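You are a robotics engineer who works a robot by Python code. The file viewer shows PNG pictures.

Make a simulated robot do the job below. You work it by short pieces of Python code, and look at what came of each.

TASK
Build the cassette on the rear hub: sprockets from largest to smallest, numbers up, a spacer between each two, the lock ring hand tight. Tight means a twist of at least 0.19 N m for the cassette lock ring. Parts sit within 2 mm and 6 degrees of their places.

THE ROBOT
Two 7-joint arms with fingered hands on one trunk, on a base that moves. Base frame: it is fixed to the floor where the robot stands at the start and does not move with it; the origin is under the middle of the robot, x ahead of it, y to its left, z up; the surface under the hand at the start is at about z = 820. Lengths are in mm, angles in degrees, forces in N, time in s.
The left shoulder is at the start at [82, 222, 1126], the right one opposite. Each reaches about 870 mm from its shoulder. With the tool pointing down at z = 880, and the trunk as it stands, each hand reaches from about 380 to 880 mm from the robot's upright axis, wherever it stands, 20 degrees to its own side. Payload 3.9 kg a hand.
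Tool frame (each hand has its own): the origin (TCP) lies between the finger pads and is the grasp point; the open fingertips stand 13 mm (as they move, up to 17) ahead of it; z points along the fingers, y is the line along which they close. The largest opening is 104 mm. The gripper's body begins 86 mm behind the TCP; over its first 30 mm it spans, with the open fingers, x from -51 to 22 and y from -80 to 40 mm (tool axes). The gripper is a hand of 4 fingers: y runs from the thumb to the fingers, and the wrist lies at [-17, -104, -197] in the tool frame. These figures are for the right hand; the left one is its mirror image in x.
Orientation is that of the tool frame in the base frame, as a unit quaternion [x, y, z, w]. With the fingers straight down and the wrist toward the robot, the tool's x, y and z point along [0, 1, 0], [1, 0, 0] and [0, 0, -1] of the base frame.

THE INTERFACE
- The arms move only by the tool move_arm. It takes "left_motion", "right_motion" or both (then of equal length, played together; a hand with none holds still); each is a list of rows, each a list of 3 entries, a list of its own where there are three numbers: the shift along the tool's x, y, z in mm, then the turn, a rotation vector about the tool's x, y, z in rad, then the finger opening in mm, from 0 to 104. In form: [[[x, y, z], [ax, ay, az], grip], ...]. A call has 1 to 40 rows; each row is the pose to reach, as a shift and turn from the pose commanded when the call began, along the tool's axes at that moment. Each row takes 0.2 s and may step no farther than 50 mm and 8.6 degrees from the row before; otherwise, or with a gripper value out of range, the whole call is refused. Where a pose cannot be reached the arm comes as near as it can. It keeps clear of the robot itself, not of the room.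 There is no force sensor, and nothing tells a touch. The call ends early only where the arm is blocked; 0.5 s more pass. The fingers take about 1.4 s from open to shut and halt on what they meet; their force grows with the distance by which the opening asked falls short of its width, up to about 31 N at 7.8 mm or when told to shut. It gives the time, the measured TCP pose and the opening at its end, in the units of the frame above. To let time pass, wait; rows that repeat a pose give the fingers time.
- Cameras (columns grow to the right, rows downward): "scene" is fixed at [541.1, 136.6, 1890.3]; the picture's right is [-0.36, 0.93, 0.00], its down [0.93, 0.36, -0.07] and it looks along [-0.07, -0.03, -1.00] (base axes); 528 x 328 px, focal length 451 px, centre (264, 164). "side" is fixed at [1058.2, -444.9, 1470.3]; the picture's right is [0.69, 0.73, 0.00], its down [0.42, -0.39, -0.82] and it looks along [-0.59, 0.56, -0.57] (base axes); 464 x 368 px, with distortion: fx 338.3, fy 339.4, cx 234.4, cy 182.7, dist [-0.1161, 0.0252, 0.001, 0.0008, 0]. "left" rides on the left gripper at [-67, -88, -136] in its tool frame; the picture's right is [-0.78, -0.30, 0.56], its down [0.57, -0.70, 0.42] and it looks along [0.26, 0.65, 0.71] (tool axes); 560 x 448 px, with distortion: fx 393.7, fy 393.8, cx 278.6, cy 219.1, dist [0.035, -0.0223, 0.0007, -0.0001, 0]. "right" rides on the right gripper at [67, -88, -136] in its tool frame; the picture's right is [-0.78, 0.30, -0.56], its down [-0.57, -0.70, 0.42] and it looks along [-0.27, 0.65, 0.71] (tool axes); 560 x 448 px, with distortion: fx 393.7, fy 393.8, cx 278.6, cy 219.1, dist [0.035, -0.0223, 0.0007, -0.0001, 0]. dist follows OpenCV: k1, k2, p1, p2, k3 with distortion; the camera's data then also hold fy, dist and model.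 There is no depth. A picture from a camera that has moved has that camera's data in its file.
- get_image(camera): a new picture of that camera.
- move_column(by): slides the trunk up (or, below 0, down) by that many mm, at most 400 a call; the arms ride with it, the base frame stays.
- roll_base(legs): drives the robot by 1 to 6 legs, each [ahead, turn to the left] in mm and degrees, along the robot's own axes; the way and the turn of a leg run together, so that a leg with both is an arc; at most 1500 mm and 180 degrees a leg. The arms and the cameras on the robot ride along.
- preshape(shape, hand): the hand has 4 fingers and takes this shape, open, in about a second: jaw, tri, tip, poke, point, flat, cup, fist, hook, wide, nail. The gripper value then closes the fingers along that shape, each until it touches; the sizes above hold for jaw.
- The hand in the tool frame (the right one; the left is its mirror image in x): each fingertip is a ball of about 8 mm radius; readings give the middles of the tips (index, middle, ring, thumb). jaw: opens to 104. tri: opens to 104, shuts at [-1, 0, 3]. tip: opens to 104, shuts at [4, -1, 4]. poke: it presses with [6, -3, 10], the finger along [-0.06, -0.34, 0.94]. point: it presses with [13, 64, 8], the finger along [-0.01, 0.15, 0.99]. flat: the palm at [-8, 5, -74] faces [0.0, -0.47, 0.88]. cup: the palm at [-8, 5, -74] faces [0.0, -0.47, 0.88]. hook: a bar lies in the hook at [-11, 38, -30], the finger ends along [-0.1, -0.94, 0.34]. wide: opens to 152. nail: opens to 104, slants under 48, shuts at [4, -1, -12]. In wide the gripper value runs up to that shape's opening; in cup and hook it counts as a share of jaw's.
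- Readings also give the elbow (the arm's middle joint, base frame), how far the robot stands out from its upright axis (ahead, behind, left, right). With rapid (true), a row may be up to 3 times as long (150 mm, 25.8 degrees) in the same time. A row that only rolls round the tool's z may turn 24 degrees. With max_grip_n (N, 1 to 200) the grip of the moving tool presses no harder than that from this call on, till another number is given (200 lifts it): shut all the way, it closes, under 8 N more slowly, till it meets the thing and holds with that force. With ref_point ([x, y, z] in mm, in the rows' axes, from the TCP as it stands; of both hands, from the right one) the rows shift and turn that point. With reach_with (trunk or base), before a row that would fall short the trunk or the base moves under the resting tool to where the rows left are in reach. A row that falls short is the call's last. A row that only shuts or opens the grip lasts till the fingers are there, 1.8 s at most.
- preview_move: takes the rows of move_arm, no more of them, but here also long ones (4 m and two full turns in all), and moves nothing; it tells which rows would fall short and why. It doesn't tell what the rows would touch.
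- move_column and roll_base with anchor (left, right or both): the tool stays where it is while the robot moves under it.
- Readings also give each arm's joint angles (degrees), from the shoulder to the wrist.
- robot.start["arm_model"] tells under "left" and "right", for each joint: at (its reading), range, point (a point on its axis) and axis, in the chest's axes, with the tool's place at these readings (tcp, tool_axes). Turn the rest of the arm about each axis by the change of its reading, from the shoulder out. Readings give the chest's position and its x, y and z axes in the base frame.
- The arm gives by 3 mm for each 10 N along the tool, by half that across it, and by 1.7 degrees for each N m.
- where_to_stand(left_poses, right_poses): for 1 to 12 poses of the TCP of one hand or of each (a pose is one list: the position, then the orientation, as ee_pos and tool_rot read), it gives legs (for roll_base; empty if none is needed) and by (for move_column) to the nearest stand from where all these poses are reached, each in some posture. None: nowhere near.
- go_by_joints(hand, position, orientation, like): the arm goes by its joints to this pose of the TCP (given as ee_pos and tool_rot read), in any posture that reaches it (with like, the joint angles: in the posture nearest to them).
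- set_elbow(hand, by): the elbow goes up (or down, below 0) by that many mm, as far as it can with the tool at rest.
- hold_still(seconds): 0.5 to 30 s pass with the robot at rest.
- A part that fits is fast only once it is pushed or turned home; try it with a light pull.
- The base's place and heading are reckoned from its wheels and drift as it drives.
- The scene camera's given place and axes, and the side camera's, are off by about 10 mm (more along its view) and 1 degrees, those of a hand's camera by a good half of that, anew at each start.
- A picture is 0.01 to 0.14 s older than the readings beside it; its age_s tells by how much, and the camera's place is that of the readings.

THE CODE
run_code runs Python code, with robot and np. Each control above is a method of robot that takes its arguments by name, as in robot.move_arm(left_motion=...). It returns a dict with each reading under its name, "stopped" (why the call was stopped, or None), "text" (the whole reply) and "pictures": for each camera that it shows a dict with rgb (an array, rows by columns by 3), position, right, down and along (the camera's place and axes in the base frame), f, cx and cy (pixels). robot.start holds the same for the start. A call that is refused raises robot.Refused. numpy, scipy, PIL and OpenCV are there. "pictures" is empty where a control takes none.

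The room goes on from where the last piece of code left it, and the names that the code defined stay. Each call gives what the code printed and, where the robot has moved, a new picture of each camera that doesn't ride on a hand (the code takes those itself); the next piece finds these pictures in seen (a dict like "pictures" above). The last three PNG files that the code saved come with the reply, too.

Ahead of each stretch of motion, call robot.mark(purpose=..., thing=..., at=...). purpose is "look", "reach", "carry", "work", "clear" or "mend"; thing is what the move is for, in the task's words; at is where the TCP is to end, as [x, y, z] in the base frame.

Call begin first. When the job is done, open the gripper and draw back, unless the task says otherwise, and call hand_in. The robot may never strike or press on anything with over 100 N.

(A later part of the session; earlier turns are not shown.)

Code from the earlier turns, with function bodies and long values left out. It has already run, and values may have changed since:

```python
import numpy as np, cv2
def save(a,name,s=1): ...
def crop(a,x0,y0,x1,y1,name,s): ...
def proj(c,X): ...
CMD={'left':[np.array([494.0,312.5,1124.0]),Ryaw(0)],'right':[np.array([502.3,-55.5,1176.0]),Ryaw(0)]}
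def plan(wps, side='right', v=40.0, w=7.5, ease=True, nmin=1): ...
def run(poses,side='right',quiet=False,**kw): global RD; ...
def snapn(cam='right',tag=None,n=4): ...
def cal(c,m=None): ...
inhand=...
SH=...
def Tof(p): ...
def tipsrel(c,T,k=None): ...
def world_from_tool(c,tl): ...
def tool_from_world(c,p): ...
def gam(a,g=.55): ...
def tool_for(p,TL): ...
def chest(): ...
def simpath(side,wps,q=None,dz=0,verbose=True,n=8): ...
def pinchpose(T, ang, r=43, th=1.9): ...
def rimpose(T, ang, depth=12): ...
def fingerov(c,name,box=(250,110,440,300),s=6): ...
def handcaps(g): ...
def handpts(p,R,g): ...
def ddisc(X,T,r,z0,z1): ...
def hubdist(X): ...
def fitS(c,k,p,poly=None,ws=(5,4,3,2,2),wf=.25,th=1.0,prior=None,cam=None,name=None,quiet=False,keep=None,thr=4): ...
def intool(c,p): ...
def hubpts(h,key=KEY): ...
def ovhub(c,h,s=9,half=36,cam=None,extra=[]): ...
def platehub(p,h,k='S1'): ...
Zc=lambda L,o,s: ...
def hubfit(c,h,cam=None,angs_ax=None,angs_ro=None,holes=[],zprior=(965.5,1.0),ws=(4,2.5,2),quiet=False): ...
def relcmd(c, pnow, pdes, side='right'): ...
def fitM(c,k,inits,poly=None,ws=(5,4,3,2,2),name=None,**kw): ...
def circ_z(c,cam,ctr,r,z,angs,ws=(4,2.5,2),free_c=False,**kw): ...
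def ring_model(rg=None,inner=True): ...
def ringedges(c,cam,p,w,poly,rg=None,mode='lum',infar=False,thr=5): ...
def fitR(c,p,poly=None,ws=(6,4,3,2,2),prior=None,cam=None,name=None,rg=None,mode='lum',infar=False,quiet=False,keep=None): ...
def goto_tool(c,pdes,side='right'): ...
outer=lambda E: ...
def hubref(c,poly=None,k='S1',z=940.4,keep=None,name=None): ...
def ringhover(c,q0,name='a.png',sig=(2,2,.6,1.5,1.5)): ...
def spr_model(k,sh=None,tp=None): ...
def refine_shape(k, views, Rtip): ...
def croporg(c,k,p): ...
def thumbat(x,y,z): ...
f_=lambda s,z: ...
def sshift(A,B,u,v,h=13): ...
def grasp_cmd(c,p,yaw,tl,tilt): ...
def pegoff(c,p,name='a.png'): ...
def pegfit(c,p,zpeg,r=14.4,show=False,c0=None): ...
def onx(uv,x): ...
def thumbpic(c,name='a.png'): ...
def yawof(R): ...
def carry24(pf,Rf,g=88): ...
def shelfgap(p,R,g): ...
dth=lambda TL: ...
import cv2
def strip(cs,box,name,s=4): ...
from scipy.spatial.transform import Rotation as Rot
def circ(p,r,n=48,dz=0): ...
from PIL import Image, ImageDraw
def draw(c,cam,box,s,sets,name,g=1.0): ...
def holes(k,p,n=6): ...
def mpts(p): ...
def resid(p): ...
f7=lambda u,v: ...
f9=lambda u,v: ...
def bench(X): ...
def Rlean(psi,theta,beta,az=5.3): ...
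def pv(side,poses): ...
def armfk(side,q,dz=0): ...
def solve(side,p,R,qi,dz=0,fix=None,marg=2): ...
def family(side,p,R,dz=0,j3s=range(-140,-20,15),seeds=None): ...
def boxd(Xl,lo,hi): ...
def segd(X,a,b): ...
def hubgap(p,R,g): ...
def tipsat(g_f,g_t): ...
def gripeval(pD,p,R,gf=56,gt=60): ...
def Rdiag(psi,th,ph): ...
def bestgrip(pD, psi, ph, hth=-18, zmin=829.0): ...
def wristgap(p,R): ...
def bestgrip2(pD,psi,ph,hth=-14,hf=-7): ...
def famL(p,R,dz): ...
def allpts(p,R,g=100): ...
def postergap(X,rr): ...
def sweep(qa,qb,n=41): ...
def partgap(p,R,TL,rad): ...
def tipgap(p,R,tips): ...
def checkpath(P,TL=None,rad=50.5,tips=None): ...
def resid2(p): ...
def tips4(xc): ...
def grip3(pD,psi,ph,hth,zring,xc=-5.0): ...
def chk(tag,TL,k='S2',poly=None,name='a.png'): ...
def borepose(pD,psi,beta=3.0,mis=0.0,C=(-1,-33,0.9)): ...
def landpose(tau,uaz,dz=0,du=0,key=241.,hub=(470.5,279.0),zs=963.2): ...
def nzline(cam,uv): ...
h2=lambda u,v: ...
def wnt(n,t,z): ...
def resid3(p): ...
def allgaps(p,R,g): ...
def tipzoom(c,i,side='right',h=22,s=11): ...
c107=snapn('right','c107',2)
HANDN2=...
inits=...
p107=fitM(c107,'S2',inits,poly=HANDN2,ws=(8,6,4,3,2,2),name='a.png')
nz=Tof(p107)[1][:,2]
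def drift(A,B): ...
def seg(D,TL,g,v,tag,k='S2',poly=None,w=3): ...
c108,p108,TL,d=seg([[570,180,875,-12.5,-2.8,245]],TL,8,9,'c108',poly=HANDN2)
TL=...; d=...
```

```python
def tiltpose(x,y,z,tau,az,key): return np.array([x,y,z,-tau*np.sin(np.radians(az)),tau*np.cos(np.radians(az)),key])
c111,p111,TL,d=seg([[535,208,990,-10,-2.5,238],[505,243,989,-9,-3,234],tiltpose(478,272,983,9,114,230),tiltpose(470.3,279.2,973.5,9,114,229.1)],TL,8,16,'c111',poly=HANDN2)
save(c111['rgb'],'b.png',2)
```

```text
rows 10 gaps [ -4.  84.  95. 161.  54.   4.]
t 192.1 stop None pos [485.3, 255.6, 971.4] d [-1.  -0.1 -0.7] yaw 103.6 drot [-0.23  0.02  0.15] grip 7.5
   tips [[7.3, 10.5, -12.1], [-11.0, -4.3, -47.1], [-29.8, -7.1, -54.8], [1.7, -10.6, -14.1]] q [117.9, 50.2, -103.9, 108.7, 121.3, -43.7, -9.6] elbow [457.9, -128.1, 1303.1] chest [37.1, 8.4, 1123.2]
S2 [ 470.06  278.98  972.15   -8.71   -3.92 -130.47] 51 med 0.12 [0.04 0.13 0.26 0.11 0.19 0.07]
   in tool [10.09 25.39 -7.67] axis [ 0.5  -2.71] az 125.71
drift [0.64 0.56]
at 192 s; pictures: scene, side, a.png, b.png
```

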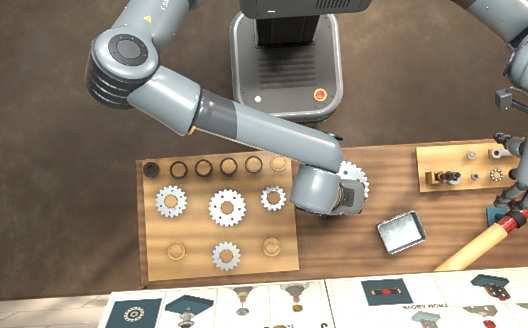

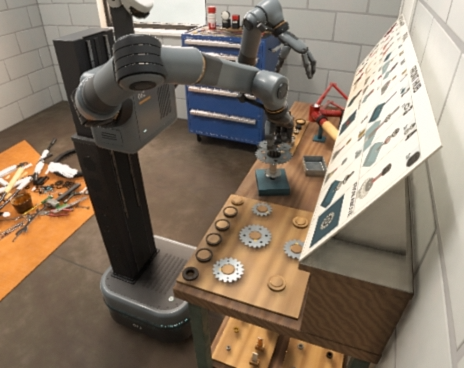

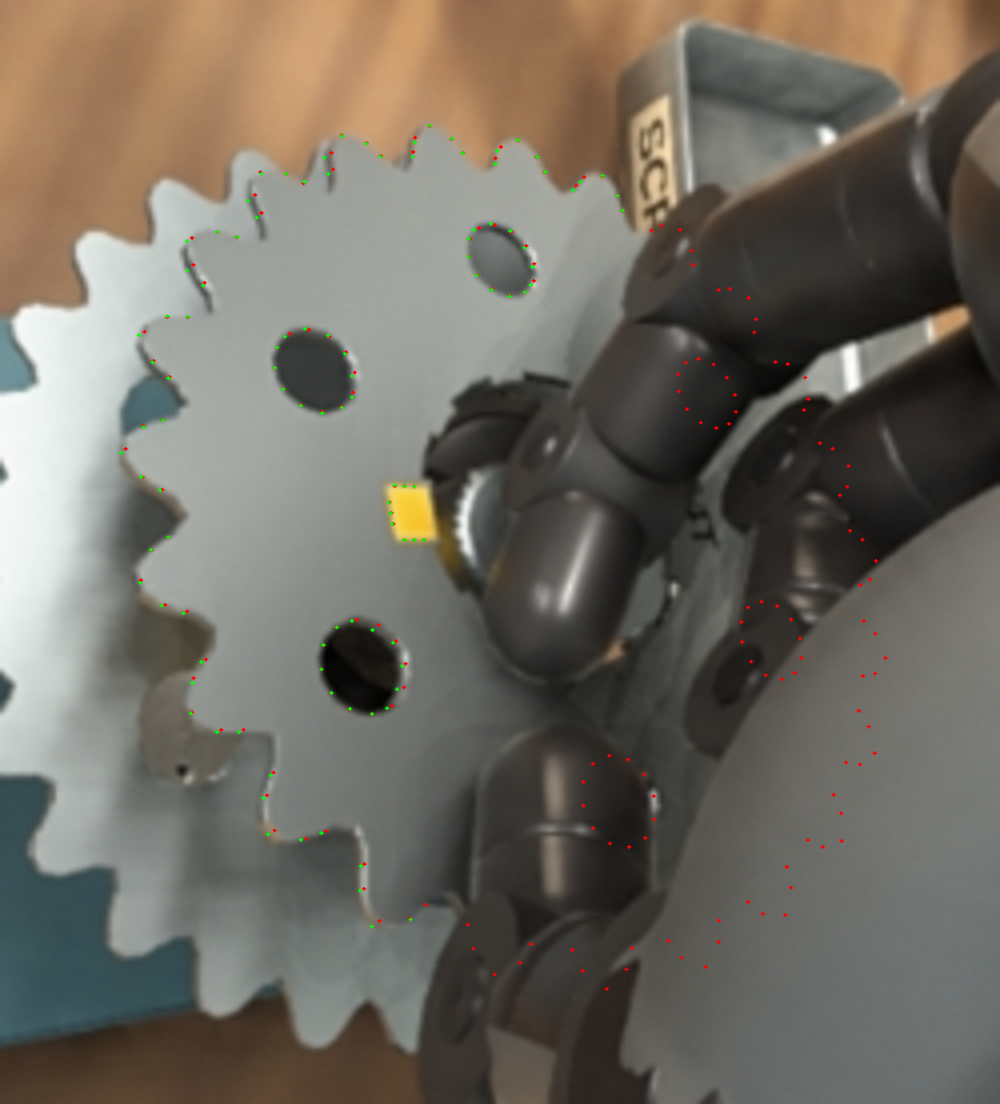

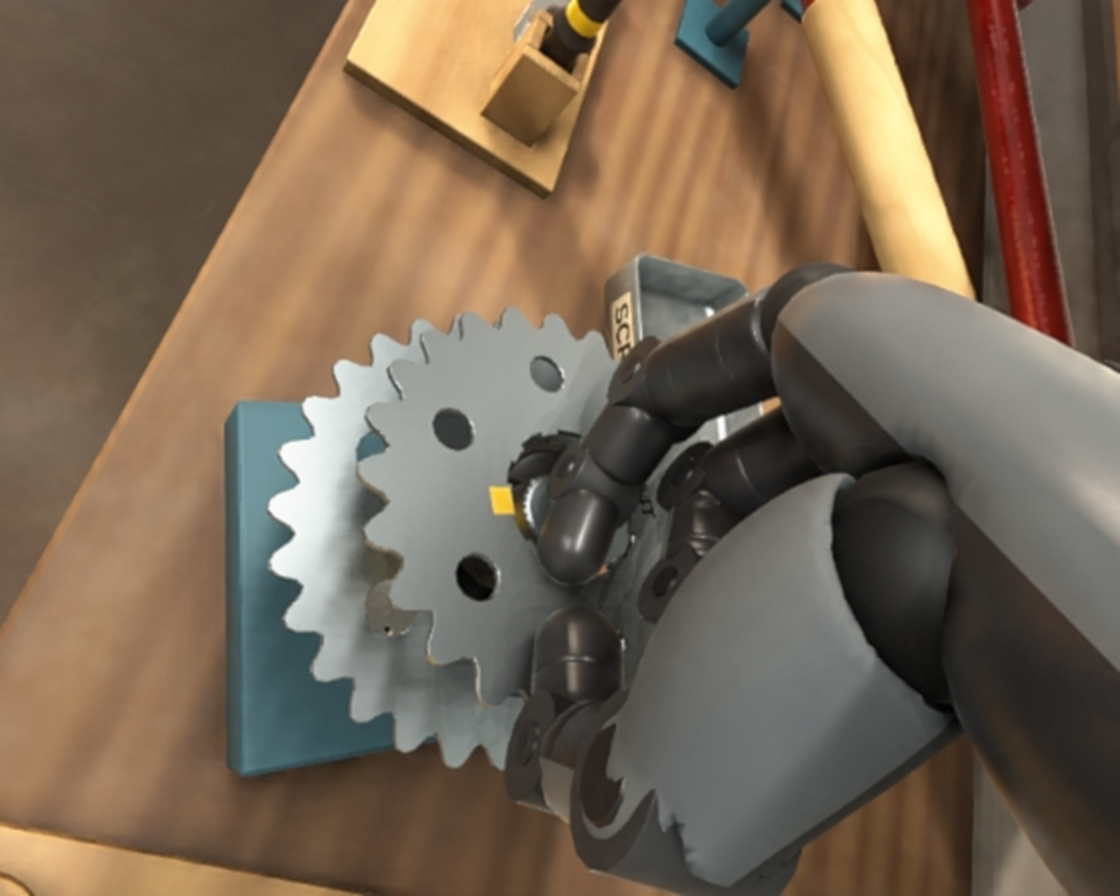

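```python
import inspect, linecache
print(HANDN2)
Image.fromarray(cv2.resize(gam(c111['rgb'],.7),None,fx=2,fy=2,interpolation=cv2.INTER_CUBIC)).save('a.png')
```

```text
[[560. 180.]
 [430. 120.]
 [350. 130.]
 [315. 160.]
 [285. 215.]
 [268. 260.]
 [262. 300.]
 [258. 330.]
 [245. 370.]
 [232. 400.]
 [225. 448.]
 [560. 448.]]
at 192 s; pictures: a.png
```

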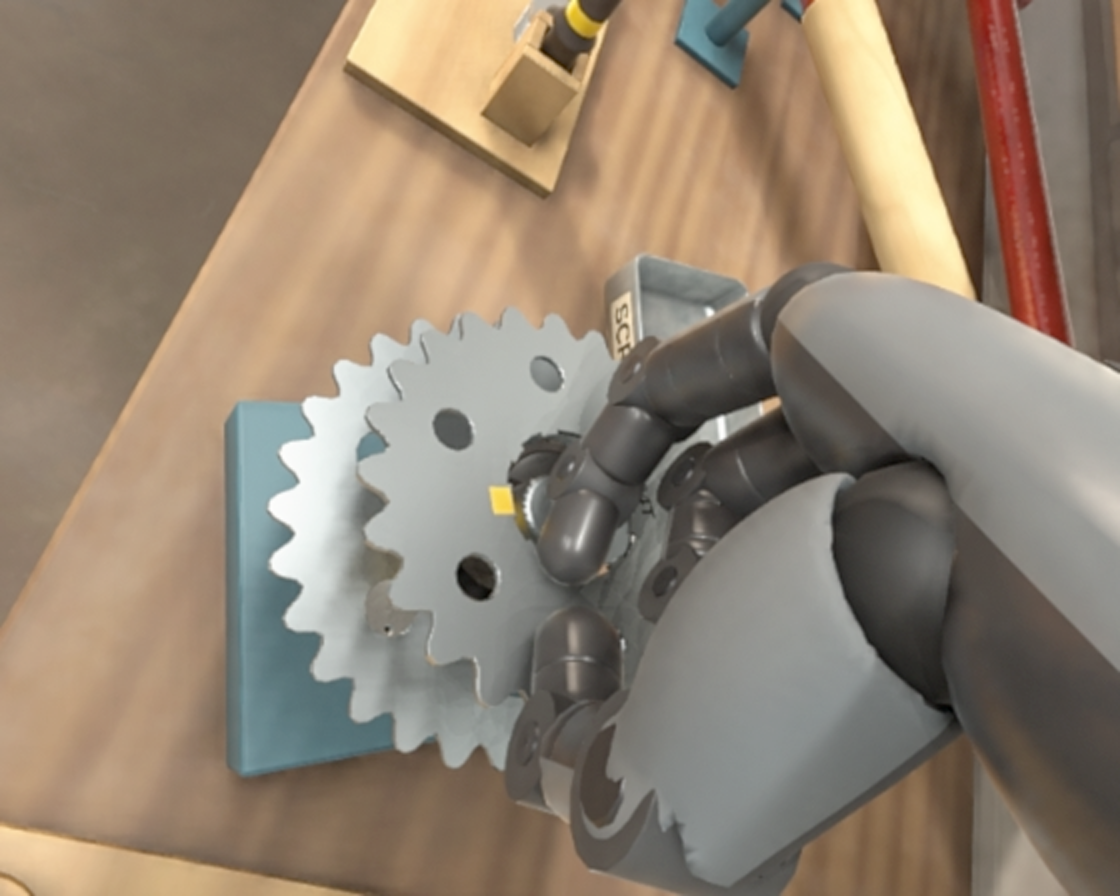

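```python
def maskwith(c,p,k,base,pad=2.5,R=None):
    cam=cal(c); T=Tof(p); a=np.radians(np.arange(0,360,6)); R=R or (SH[k][0])
    X=T[0]+np.c_[np.cos(a),np.sin(a)]@T[1][:,:2].T*(R+pad)
    return proj(cam,X)[:,:2]
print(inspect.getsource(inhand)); print(SH)
import matplotlib
```

```text
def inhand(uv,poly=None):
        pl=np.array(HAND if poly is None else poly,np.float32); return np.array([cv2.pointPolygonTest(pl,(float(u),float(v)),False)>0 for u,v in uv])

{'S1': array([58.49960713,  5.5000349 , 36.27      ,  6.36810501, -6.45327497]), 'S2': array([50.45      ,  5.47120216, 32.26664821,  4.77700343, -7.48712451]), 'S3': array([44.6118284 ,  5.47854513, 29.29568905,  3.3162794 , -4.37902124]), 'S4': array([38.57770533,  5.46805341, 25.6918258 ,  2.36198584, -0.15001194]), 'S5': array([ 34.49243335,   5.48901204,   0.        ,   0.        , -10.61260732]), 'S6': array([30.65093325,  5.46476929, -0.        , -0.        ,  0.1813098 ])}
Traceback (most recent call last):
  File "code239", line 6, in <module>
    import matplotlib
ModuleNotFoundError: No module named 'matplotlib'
at 192 s; pictures: none, as the robot has not moved
```

```python
def refS1(c,p,k,base,k1='S1',z=940.4,name='a.png',pad=1.5,key=-131.2):
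    cam=cal(c); pl=maskwith(c,p,k,None,pad).astype(np.float32)
    def keep(E,md):
        return np.array([cv2.pointPolygonTest(pl,(float(u),float(v)),False)<0 for u,v in E['m']])
    return fitM(c,k1,[[470.5+dx,279+dy,z,0,0,key] for dx,dy in ((0,0),(-1.5,0),(1.5,0),(0,1.5),(0,-1.5))],poly=base,prior=(np.array([470.5,279,z,0,0,key]),np.array([9,9,9,.15,.15,1])),keep=keep,name=name)
h=refS1(c111,p111,'S2',HANDN2)
p=fitS(c111,'S2',p111,poly=HANDN2,name='b.png')
```

```text
score 60 S1 [ 469.43  278.03  939.57    0.01    0.04 -130.66] 26 med 0.08 [0.06 0.08 0.15 0.13 0.13 0.08]
S2 [ 470.06  278.98  972.15   -8.71   -3.92 -130.47] 51 med 0.12 [0.04 0.13 0.26 0.11 0.19 0.07]
at 192 s; pictures: a.png, b.png
```

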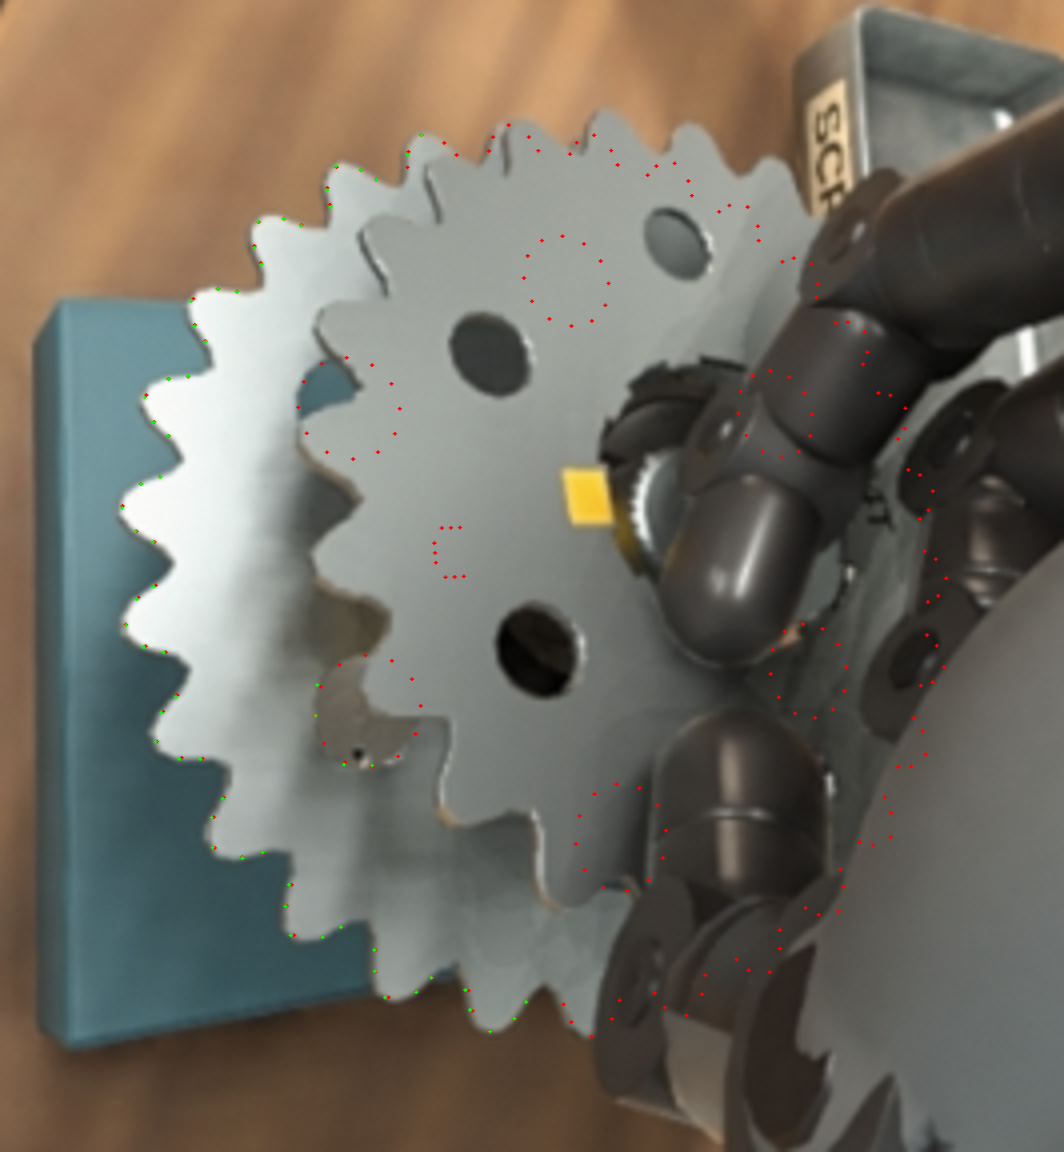

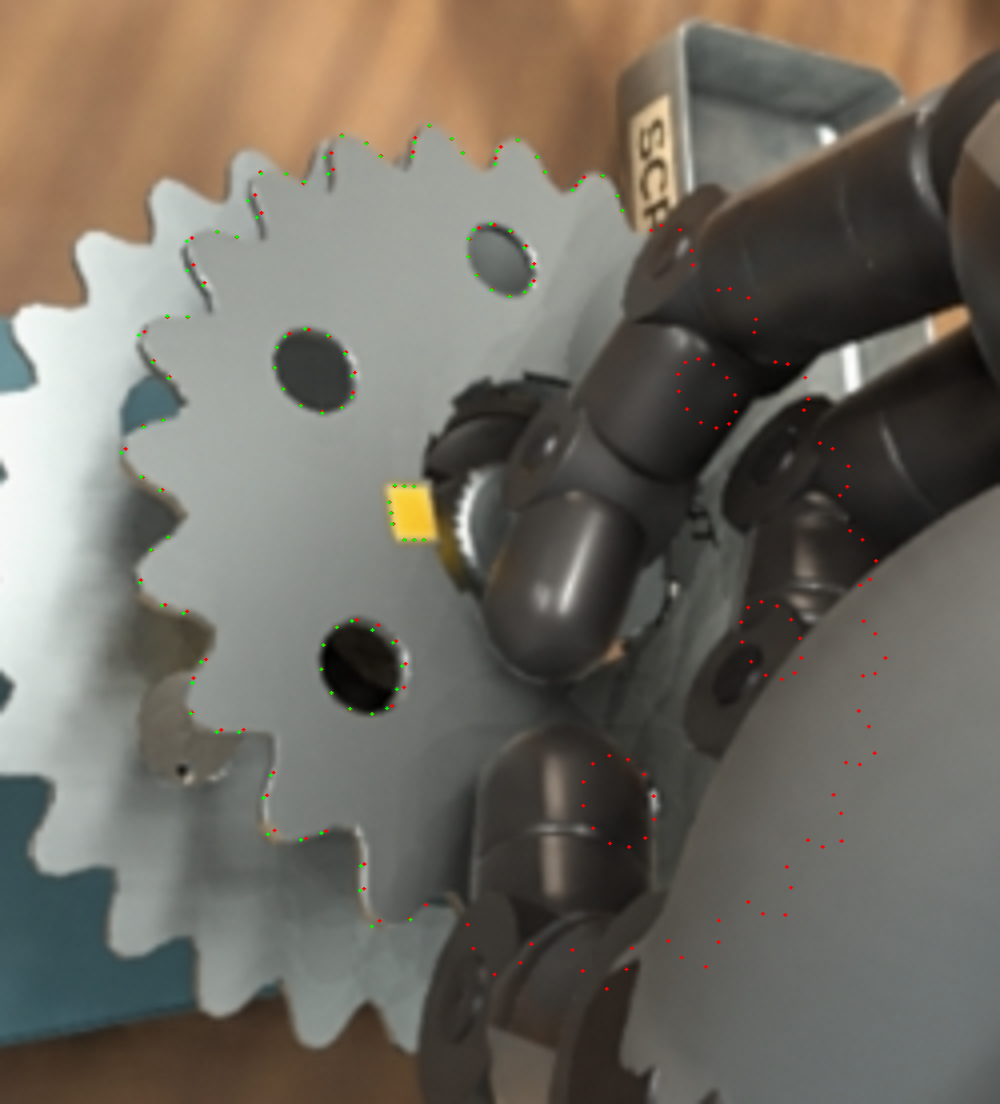

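```python
def rel(p,h):
    d=p[:3]-h[:3]; tau=np.hypot(p[3],p[4]); az=np.degrees(np.arctan2(-p[3],p[4])); u=np.array([np.cos(np.radians(az)),np.sin(np.radians(az))]); v=np.array([u[1],-u[0]])
    print('rel',d.round(2),'tilt %.1f az %.0f'%(tau,az%360),'along u %.2f v %.2f'%(d[:2]@u,d[:2]@v),'dkey %.2f'%(p[5]-h[5]))
    return d,u,v
d,u,v=rel(p,h)
p0,R0=CMD['right']
sh=np.r_[-(d[:2]@v)*v+(0.7-d[:2]@u)*u,-2.5]
print(sh)
robot.mark(purpose='carry',thing='24T sprocket',at=list((p0+sh+[0,0,-5]).round()))
run([(p0+sh*.5,R0,8),(p0+sh,R0,8)])
c112=snapn('right','c112',4)
p112=fitS(c112,'S2',world_from_tool(c112,TL),poly=HANDN2,name='b.png'); intool(c112,p112)
h112=refS1(c112,p112,'S2',HANDN2); rel(p112,h112)
```

```text
rel [ 0.64  0.95 32.59] tilt 9.6 az 114 along u 0.60 v 0.97 dkey 0.19
[-0.92270673 -0.31076345 -2.5       ]
t 192.9 stop None pos [486.1, 255.3, 969.2] d [ 0.7 -0.1 -0.4] yaw 103.7 drot [-0.13  0.15  0.26] grip 7.5
   tips [[7.3, 10.5, -12.1], [-11.0, -4.3, -47.1], [-29.8, -7.1, -54.8], [1.7, -10.6, -14.1]] q [117.7, 50.2, -104.0, 108.8, 121.0, -43.3, -9.4] elbow [458.7, -126.3, 1299.1] chest [37.1, 8.1, 1123.2]
S2 [ 470.75  279.49  970.89   -8.65   -3.83 -130.53] 50 med 0.08 [0.04 0.13 0.26 0.11 0.2  0.06]
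   in tool [10.07 25.29 -7.8 ] axis [ 0.42 -2.74] az 125.61
score 59 S1 [ 469.67  278.36  939.85    0.05    0.03 -130.58] 26 med 0.09 [0.06 0.08 0.15 0.13 0.13 0.08]
rel [ 1.08  1.13 31.03] tilt 9.5 az 114 along u 0.60 v 1.45 dkey 0.06
at 193 s; pictures: scene, side, b.png, a.png
```

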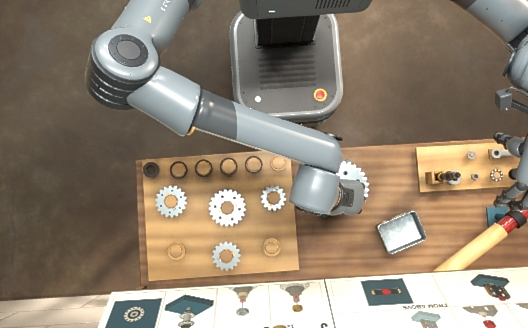

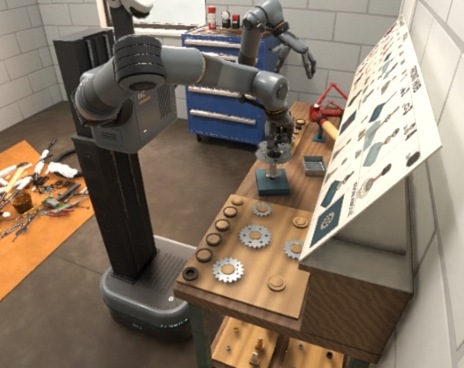

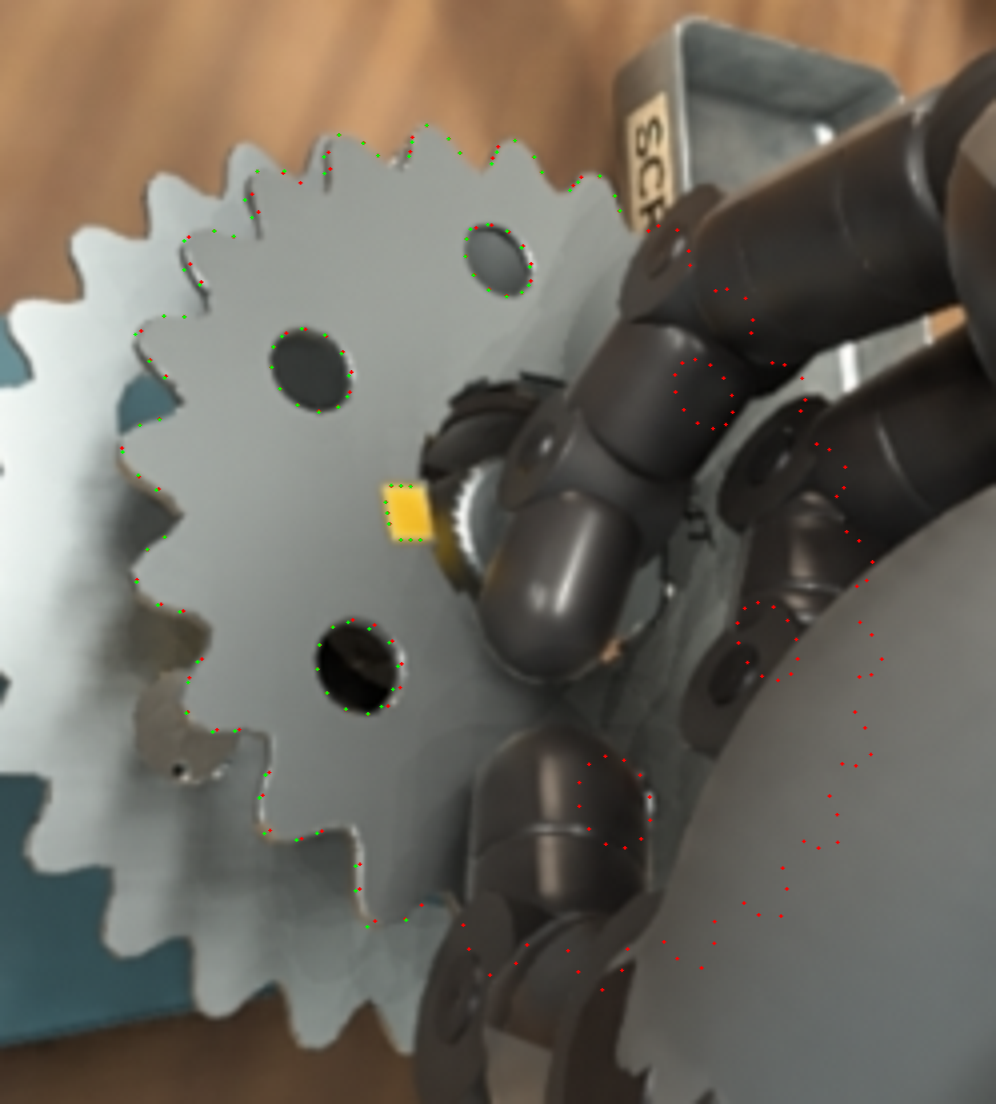

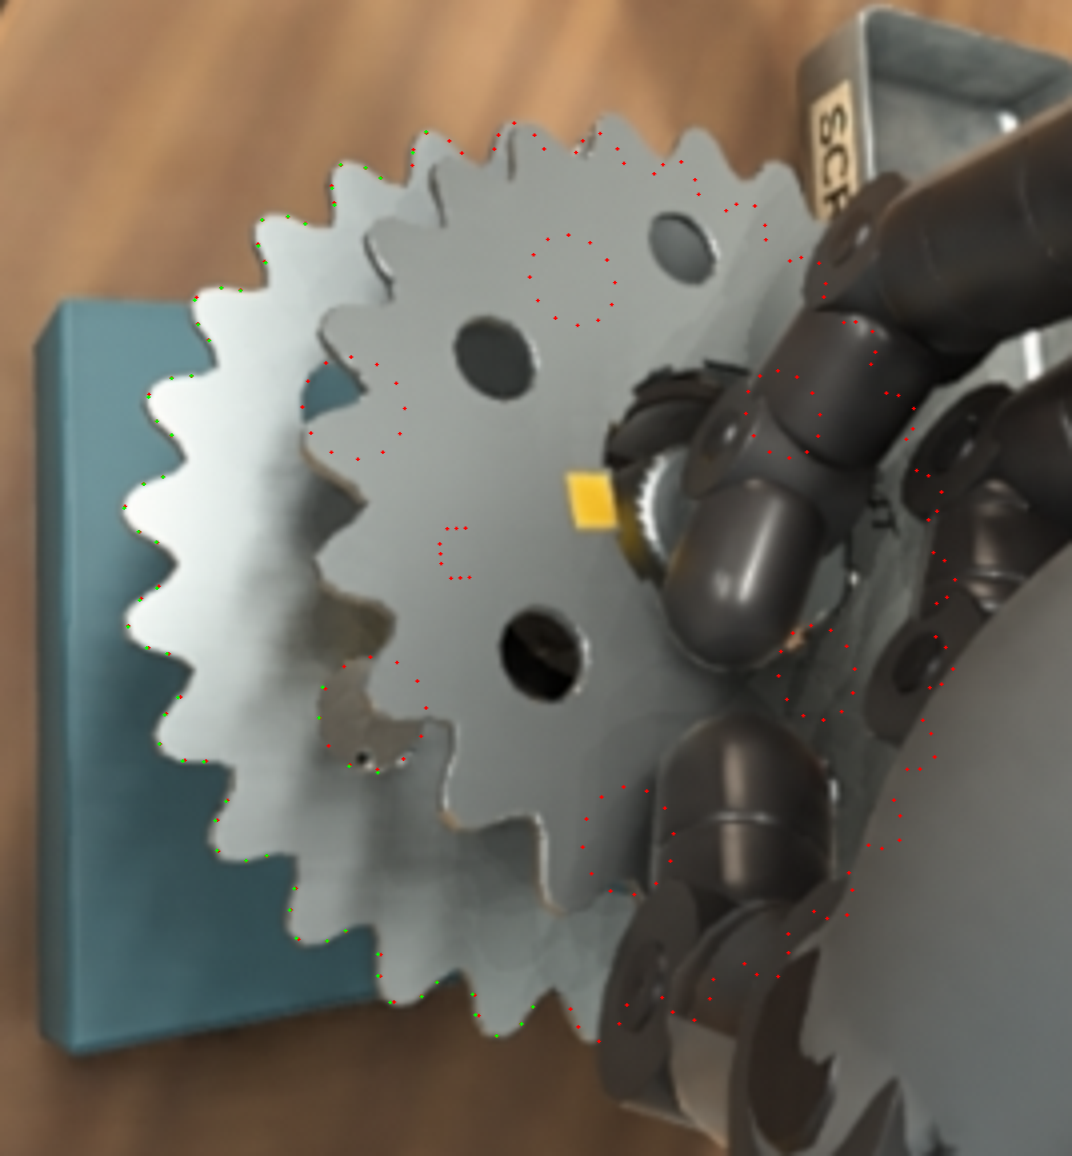

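```python
d,u,v=rel(p112,h112)
p0,R0=CMD['right']
sh=np.r_[-(d[:2]@v)*v*1.05+(0.7-d[:2]@u)*u,-1.6]
print(sh)
run([(p0+sh*np.array([1,1,.3]),R0,8),(p0+sh,R0,8)])
c113=snapn('right','c113',4)
p113=fitS(c113,'S2',world_from_tool(c113,TL),poly=HANDN2); intool(c113,p113)
h113=refS1(c113,p113,'S2',HANDN2,name=None); rel(p113,h113)
save(crop(c113,(200,170,360,330),6),'a.png') if False else None
Image.fromarray(cv2.resize(gam(c113['rgb'][170:330,200:360],.6),None,fx=6,fy=6,interpolation=cv2.INTER_CUBIC)).save('a.png')
```

```text
rel [ 1.08  1.13 31.03] tilt 9.5 az 114 along u 0.60 v 1.45 dkey 0.06
[-1.43075212 -0.52025881 -1.6       ]
t 193.6 stop None pos [484.2, 254.9, 968.0] d [0.2 0.  0. ] yaw 103.6 drot [-0.13  0.14  0.14] grip 7.5
   tips [[7.3, 10.5, -12.1], [-11.0, -4.3, -47.1], [-29.8, -7.1, -54.8], [1.7, -10.6, -14.1]] q [117.8, 50.2, -104.1, 109.2, 120.7, -43.1, -9.1] elbow [458.7, -126.3, 1299.1] chest [37.1, 8.1, 1123.2]
S2 [ 468.74  278.68  969.52   -8.63   -3.73 -130.51] 51 med 0.09 [0.04 0.13 0.27 0.11 0.2  0.06]
   in tool [10.06 25.33 -7.69] axis [ 0.36 -2.79] az 125.59
score 61 S1 [ 469.63  277.99  939.62   -0.01    0.01 -130.55] 26 med 0.13 [0.07 0.08 0.16 0.13 0.13 0.08]
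rel [-0.89  0.7  29.9 ] tilt 9.4 az 113 along u 0.99 v -0.54 dkey 0.04
at 194 s; pictures: scene, side, a.png
```

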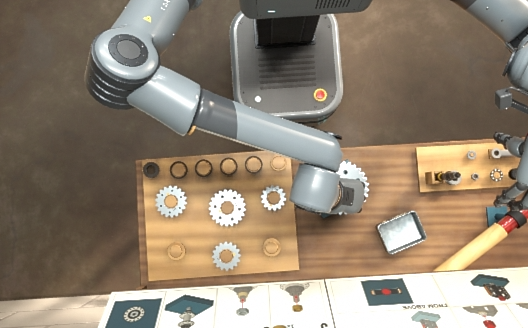

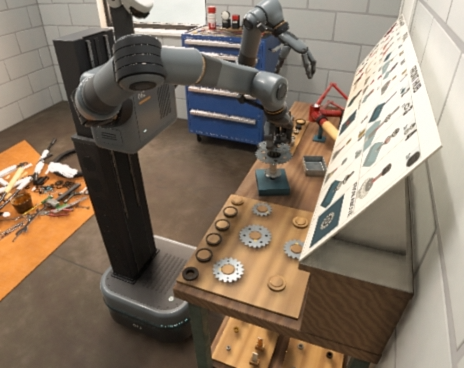

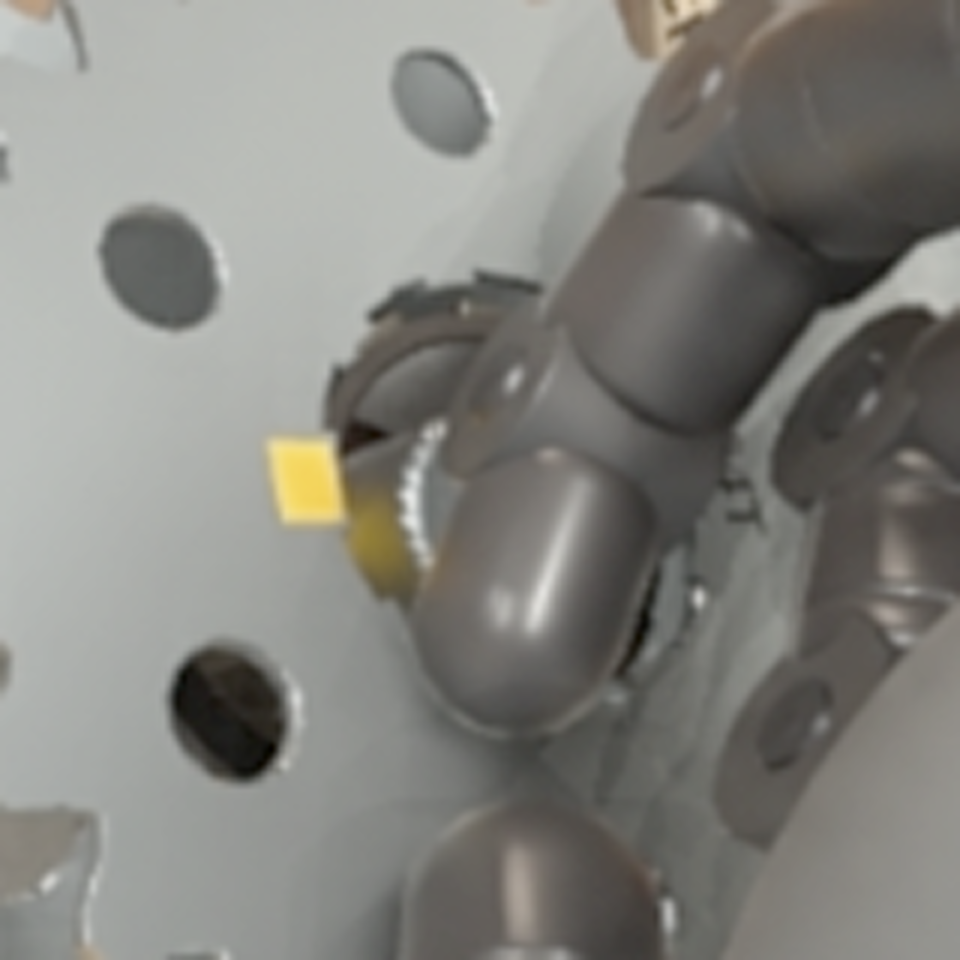

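```python
d,u,v=rel(p113,h113)
p0,R0=CMD['right']
sh=np.r_[0.4*v-0.25*u,-3.2]
run([(p0+sh*np.array([.6,.6,.5]),R0,8),(p0+sh,R0,8)])
c114=snapn('right','c114',4)
p114=fitS(c114,'S2',world_from_tool(c114,TL),poly=HANDN2); intool(c114,p114)
h114=refS1(c114,p114,'S2',HANDN2,name=None); rel(p114,h114)
def zoom(c,box,s=6,name='a.png',g=.6): Image.fromarray(cv2.resize(gam(c['rgb'][box[1]:box[3],box[0]:box[2]],g),None,fx=s,fy=s,interpolation=cv2.INTER_CUBIC)).save(name)
zoom(c114,(200,170,360,330))
```

```text
rel [-0.89  0.7  29.9 ] tilt 9.4 az 113 along u 0.99 v -0.54 dkey 0.04
t 194.2 stop None pos [484.7, 255.0, 965.8] d [0.3 0.2 1. ] yaw 103.5 drot [-0.11  0.02  0.04] grip 7.5
   tips [[7.3, 10.5, -12.1], [-11.0, -4.3, -47.1], [-29.8, -7.1, -54.8], [1.7, -10.6, -14.1]] q [117.5, 50.2, -104.3, 109.2, 120.4, -42.8, -9.1] elbow [461.5, -127.3, 1299.3] chest [37.1, 8.1, 1123.2]
S2 [ 469.8   279.2   967.49   -8.56   -3.75 -130.48] 50 med 0.11 [0.04 0.13 0.26 0.11 0.21 0.06]
   in tool [10.1  25.24 -7.8 ] axis [ 0.33 -2.79] az 125.63
score 60 S1 [ 469.96  278.78  940.25    0.03    0.03 -130.57] 25 med 0.07 [0.06 0.07 0.16 0.13 0.13 0.08]
rel [-0.16  0.42 27.24] tilt 9.3 az 114 along u 0.45 v 0.02 dkey 0.09
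at 194 s; pictures: scene, side, a.png
```

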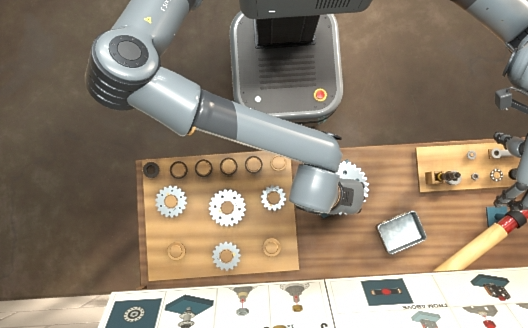

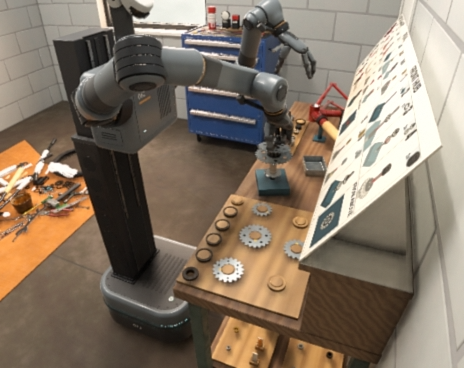

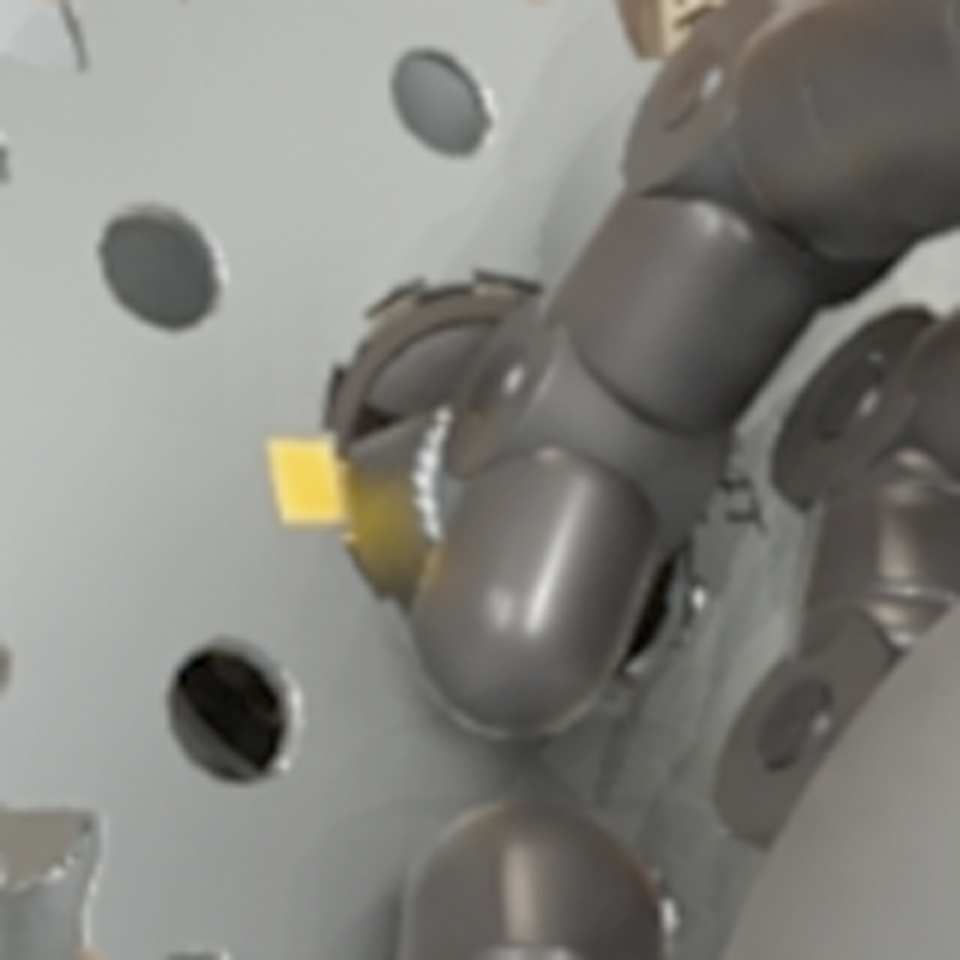

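```python
p0,R0=CMD['right']
sh=np.r_[0,0,-2.6]
run([(p0+sh*.5,R0,8),(p0+sh,R0,8)])
c115=snapn('right','c115',4)
p115=fitS(c115,'S2',world_from_tool(c115,TL),poly=HANDN2); intool(c115,p115)
h115=refS1(c115,p115,'S2',HANDN2,name=None); rel(p115,h115)
zoom(c115,(200,170,360,330))
```

```text
t 194.7 stop None pos [485.3, 255.1, 963.9] d [0.9 0.3 1.7] yaw 103.5 drot [0.24 0.06 0.04] grip 7.7
   tips [[8.1, 10.3, -11.8], [-11.0, -4.3, -47.1], [-29.8, -7.1, -54.8], [1.7, -10.6, -14.1]] q [117.3, 50.2, -104.3, 109.3, 120.2, -42.4, -9.0] elbow [461.5, -130.9, 1301.2] chest [37.6, 7.3, 1123.1]
S2 [ 468.38  279.37  966.89   -6.76   -3.22 -130.38] 47 med 0.08 [0.04 0.14 0.27 0.12 0.22 0.07]
   in tool [10.12 24.92 -8.48] axis [ 0.31 -4.31] az 125.69
score 56 S1 [ 468.77  278.79  939.72    0.06    0.05 -130.6 ] 22 med 0.12 [0.07 0.08 0.17 0.13 0.14 0.08]
rel [-0.38  0.59 27.17] tilt 7.5 az 115 along u 0.69 v -0.09 dkey 0.22
at 195 s; pictures: scene, side, a.png
```

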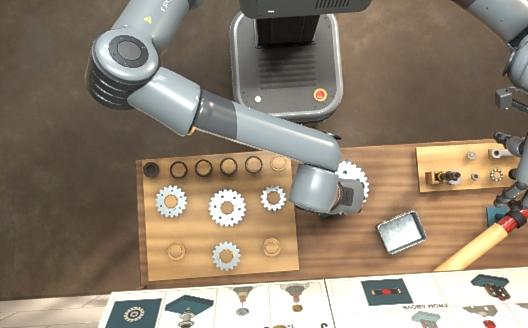

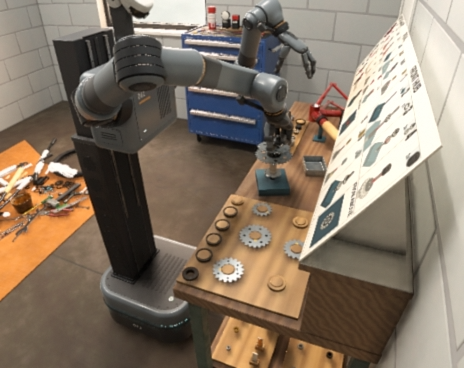

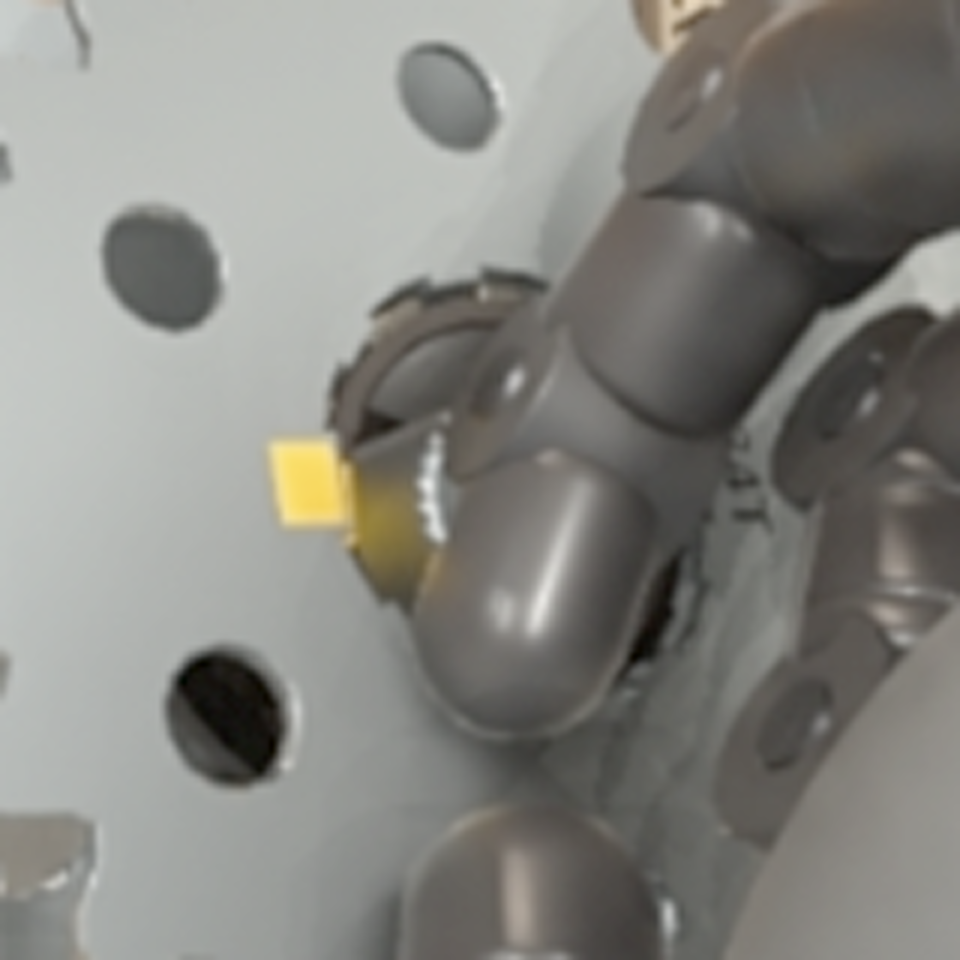

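```python
zoom(c115,(245,205,305,265),16,'a.png',.5)
zoom(c114,(245,205,305,265),16,'b.png',.5)
```

```text
at 195 s; pictures: a.png, b.png
```

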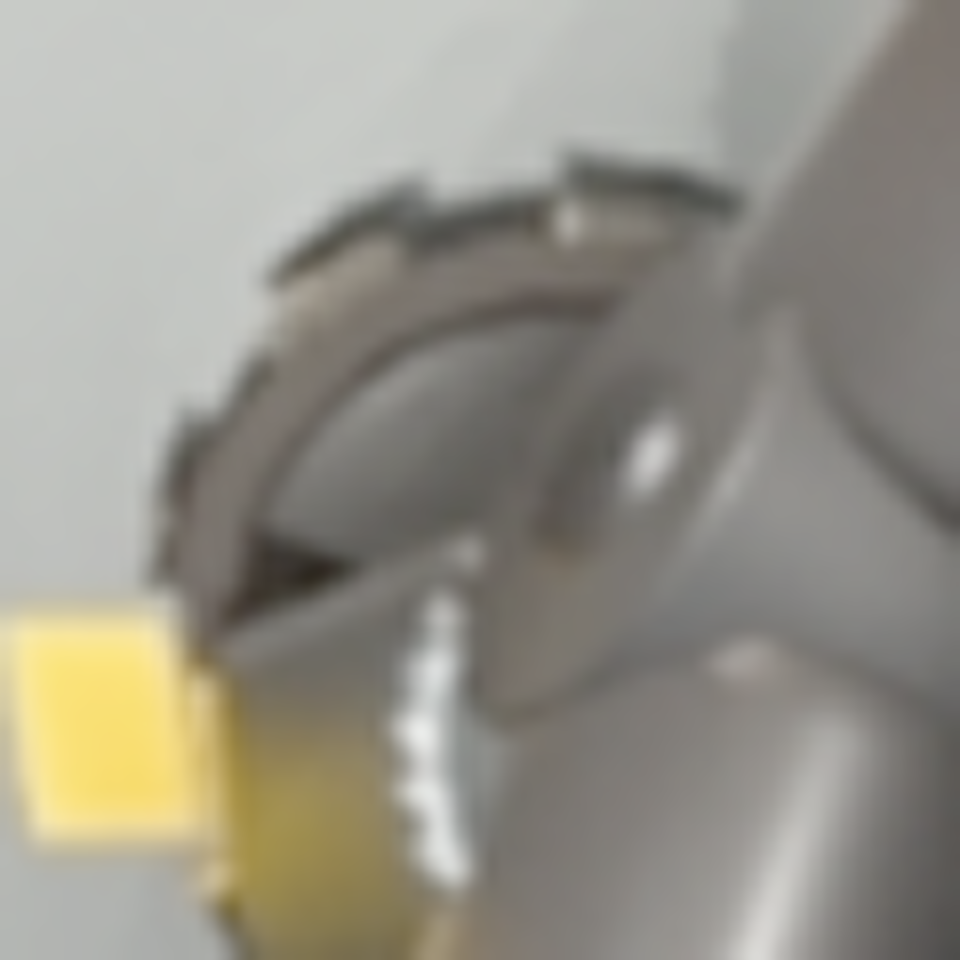

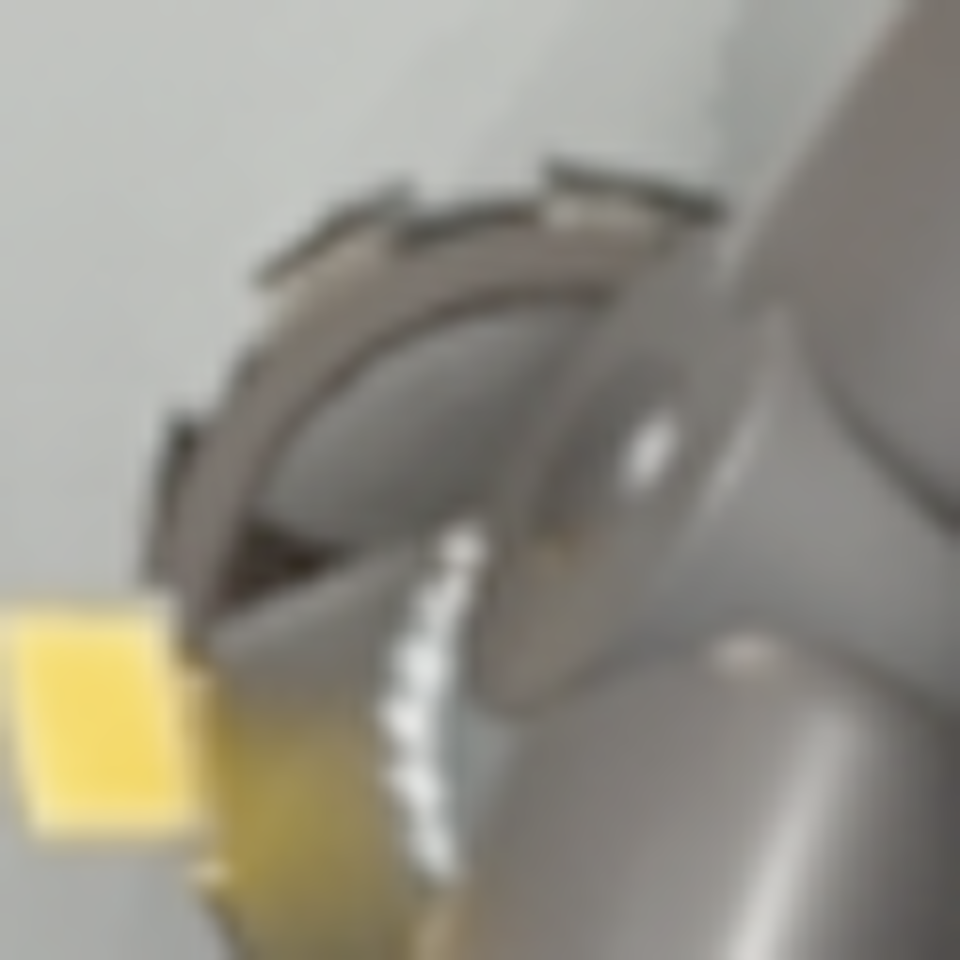

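```python
d,u,v=rel(p115,h115)
p0,R0=CMD['right']
sh=np.r_[-0.7*u,0.6]
robot.mark(purpose='work',thing='24T sprocket',at=list((p0+sh).round()))
run([(p0+sh,R0,8),(p0+sh,R0,12.5)])
c116=snapn('right','c116',4)
p116=fitS(c116,'S2',world_from_tool(c116,tool_from_world(c115,p115)),poly=HANDN2,ws=(8,5,3,2,2),name='b.png'); intool(c116,p116)
h116=refS1(c116,p116,'S2',HANDN2,name=None); rel(p116,h116)
zoom(c116,(200,170,360,330))
```

```text
rel [-0.38  0.59 27.17] tilt 7.5 az 115 along u 0.69 v -0.09 dkey 0.22
t 196.0 stop None pos [486.7, 253.8, 965.3] d [ 2.  -0.4  2.5] yaw 103.6 drot [0.34 0.2  0.14] grip 12.1
   tips [[7.4, 12.4, -11.9], [-10.7, -4.4, -45.5], [-30.0, -7.0, -54.3], [-0.4, -15.7, -13.2]] q [117.2, 50.4, -104.3, 109.4, 120.2, -42.4, -9.2] elbow [460.8, -128.9, 1297.5] chest [37.6, 6.9, 1123.0]
S2 [ 468.26  278.91  968.45   -2.09   -1.99 -128.54] 51 med 0.13 [0.04 0.12 0.25 0.12 0.25 0.08]
   in tool [ 10.64  25.66 -10.01] axis [ 0.19 -9.12] az 127.24
score 55 S1 [ 469.12  278.5   940.02    0.      0.02 -130.66] 19 med 0.07 [0.08 0.1  0.18 0.14 0.14 0.11]
rel [-0.86  0.42 28.43] tilt 2.9 az 134 along u 0.89 v -0.33 dkey 2.12
at 196 s; pictures: scene, side, b.png, a.png
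```

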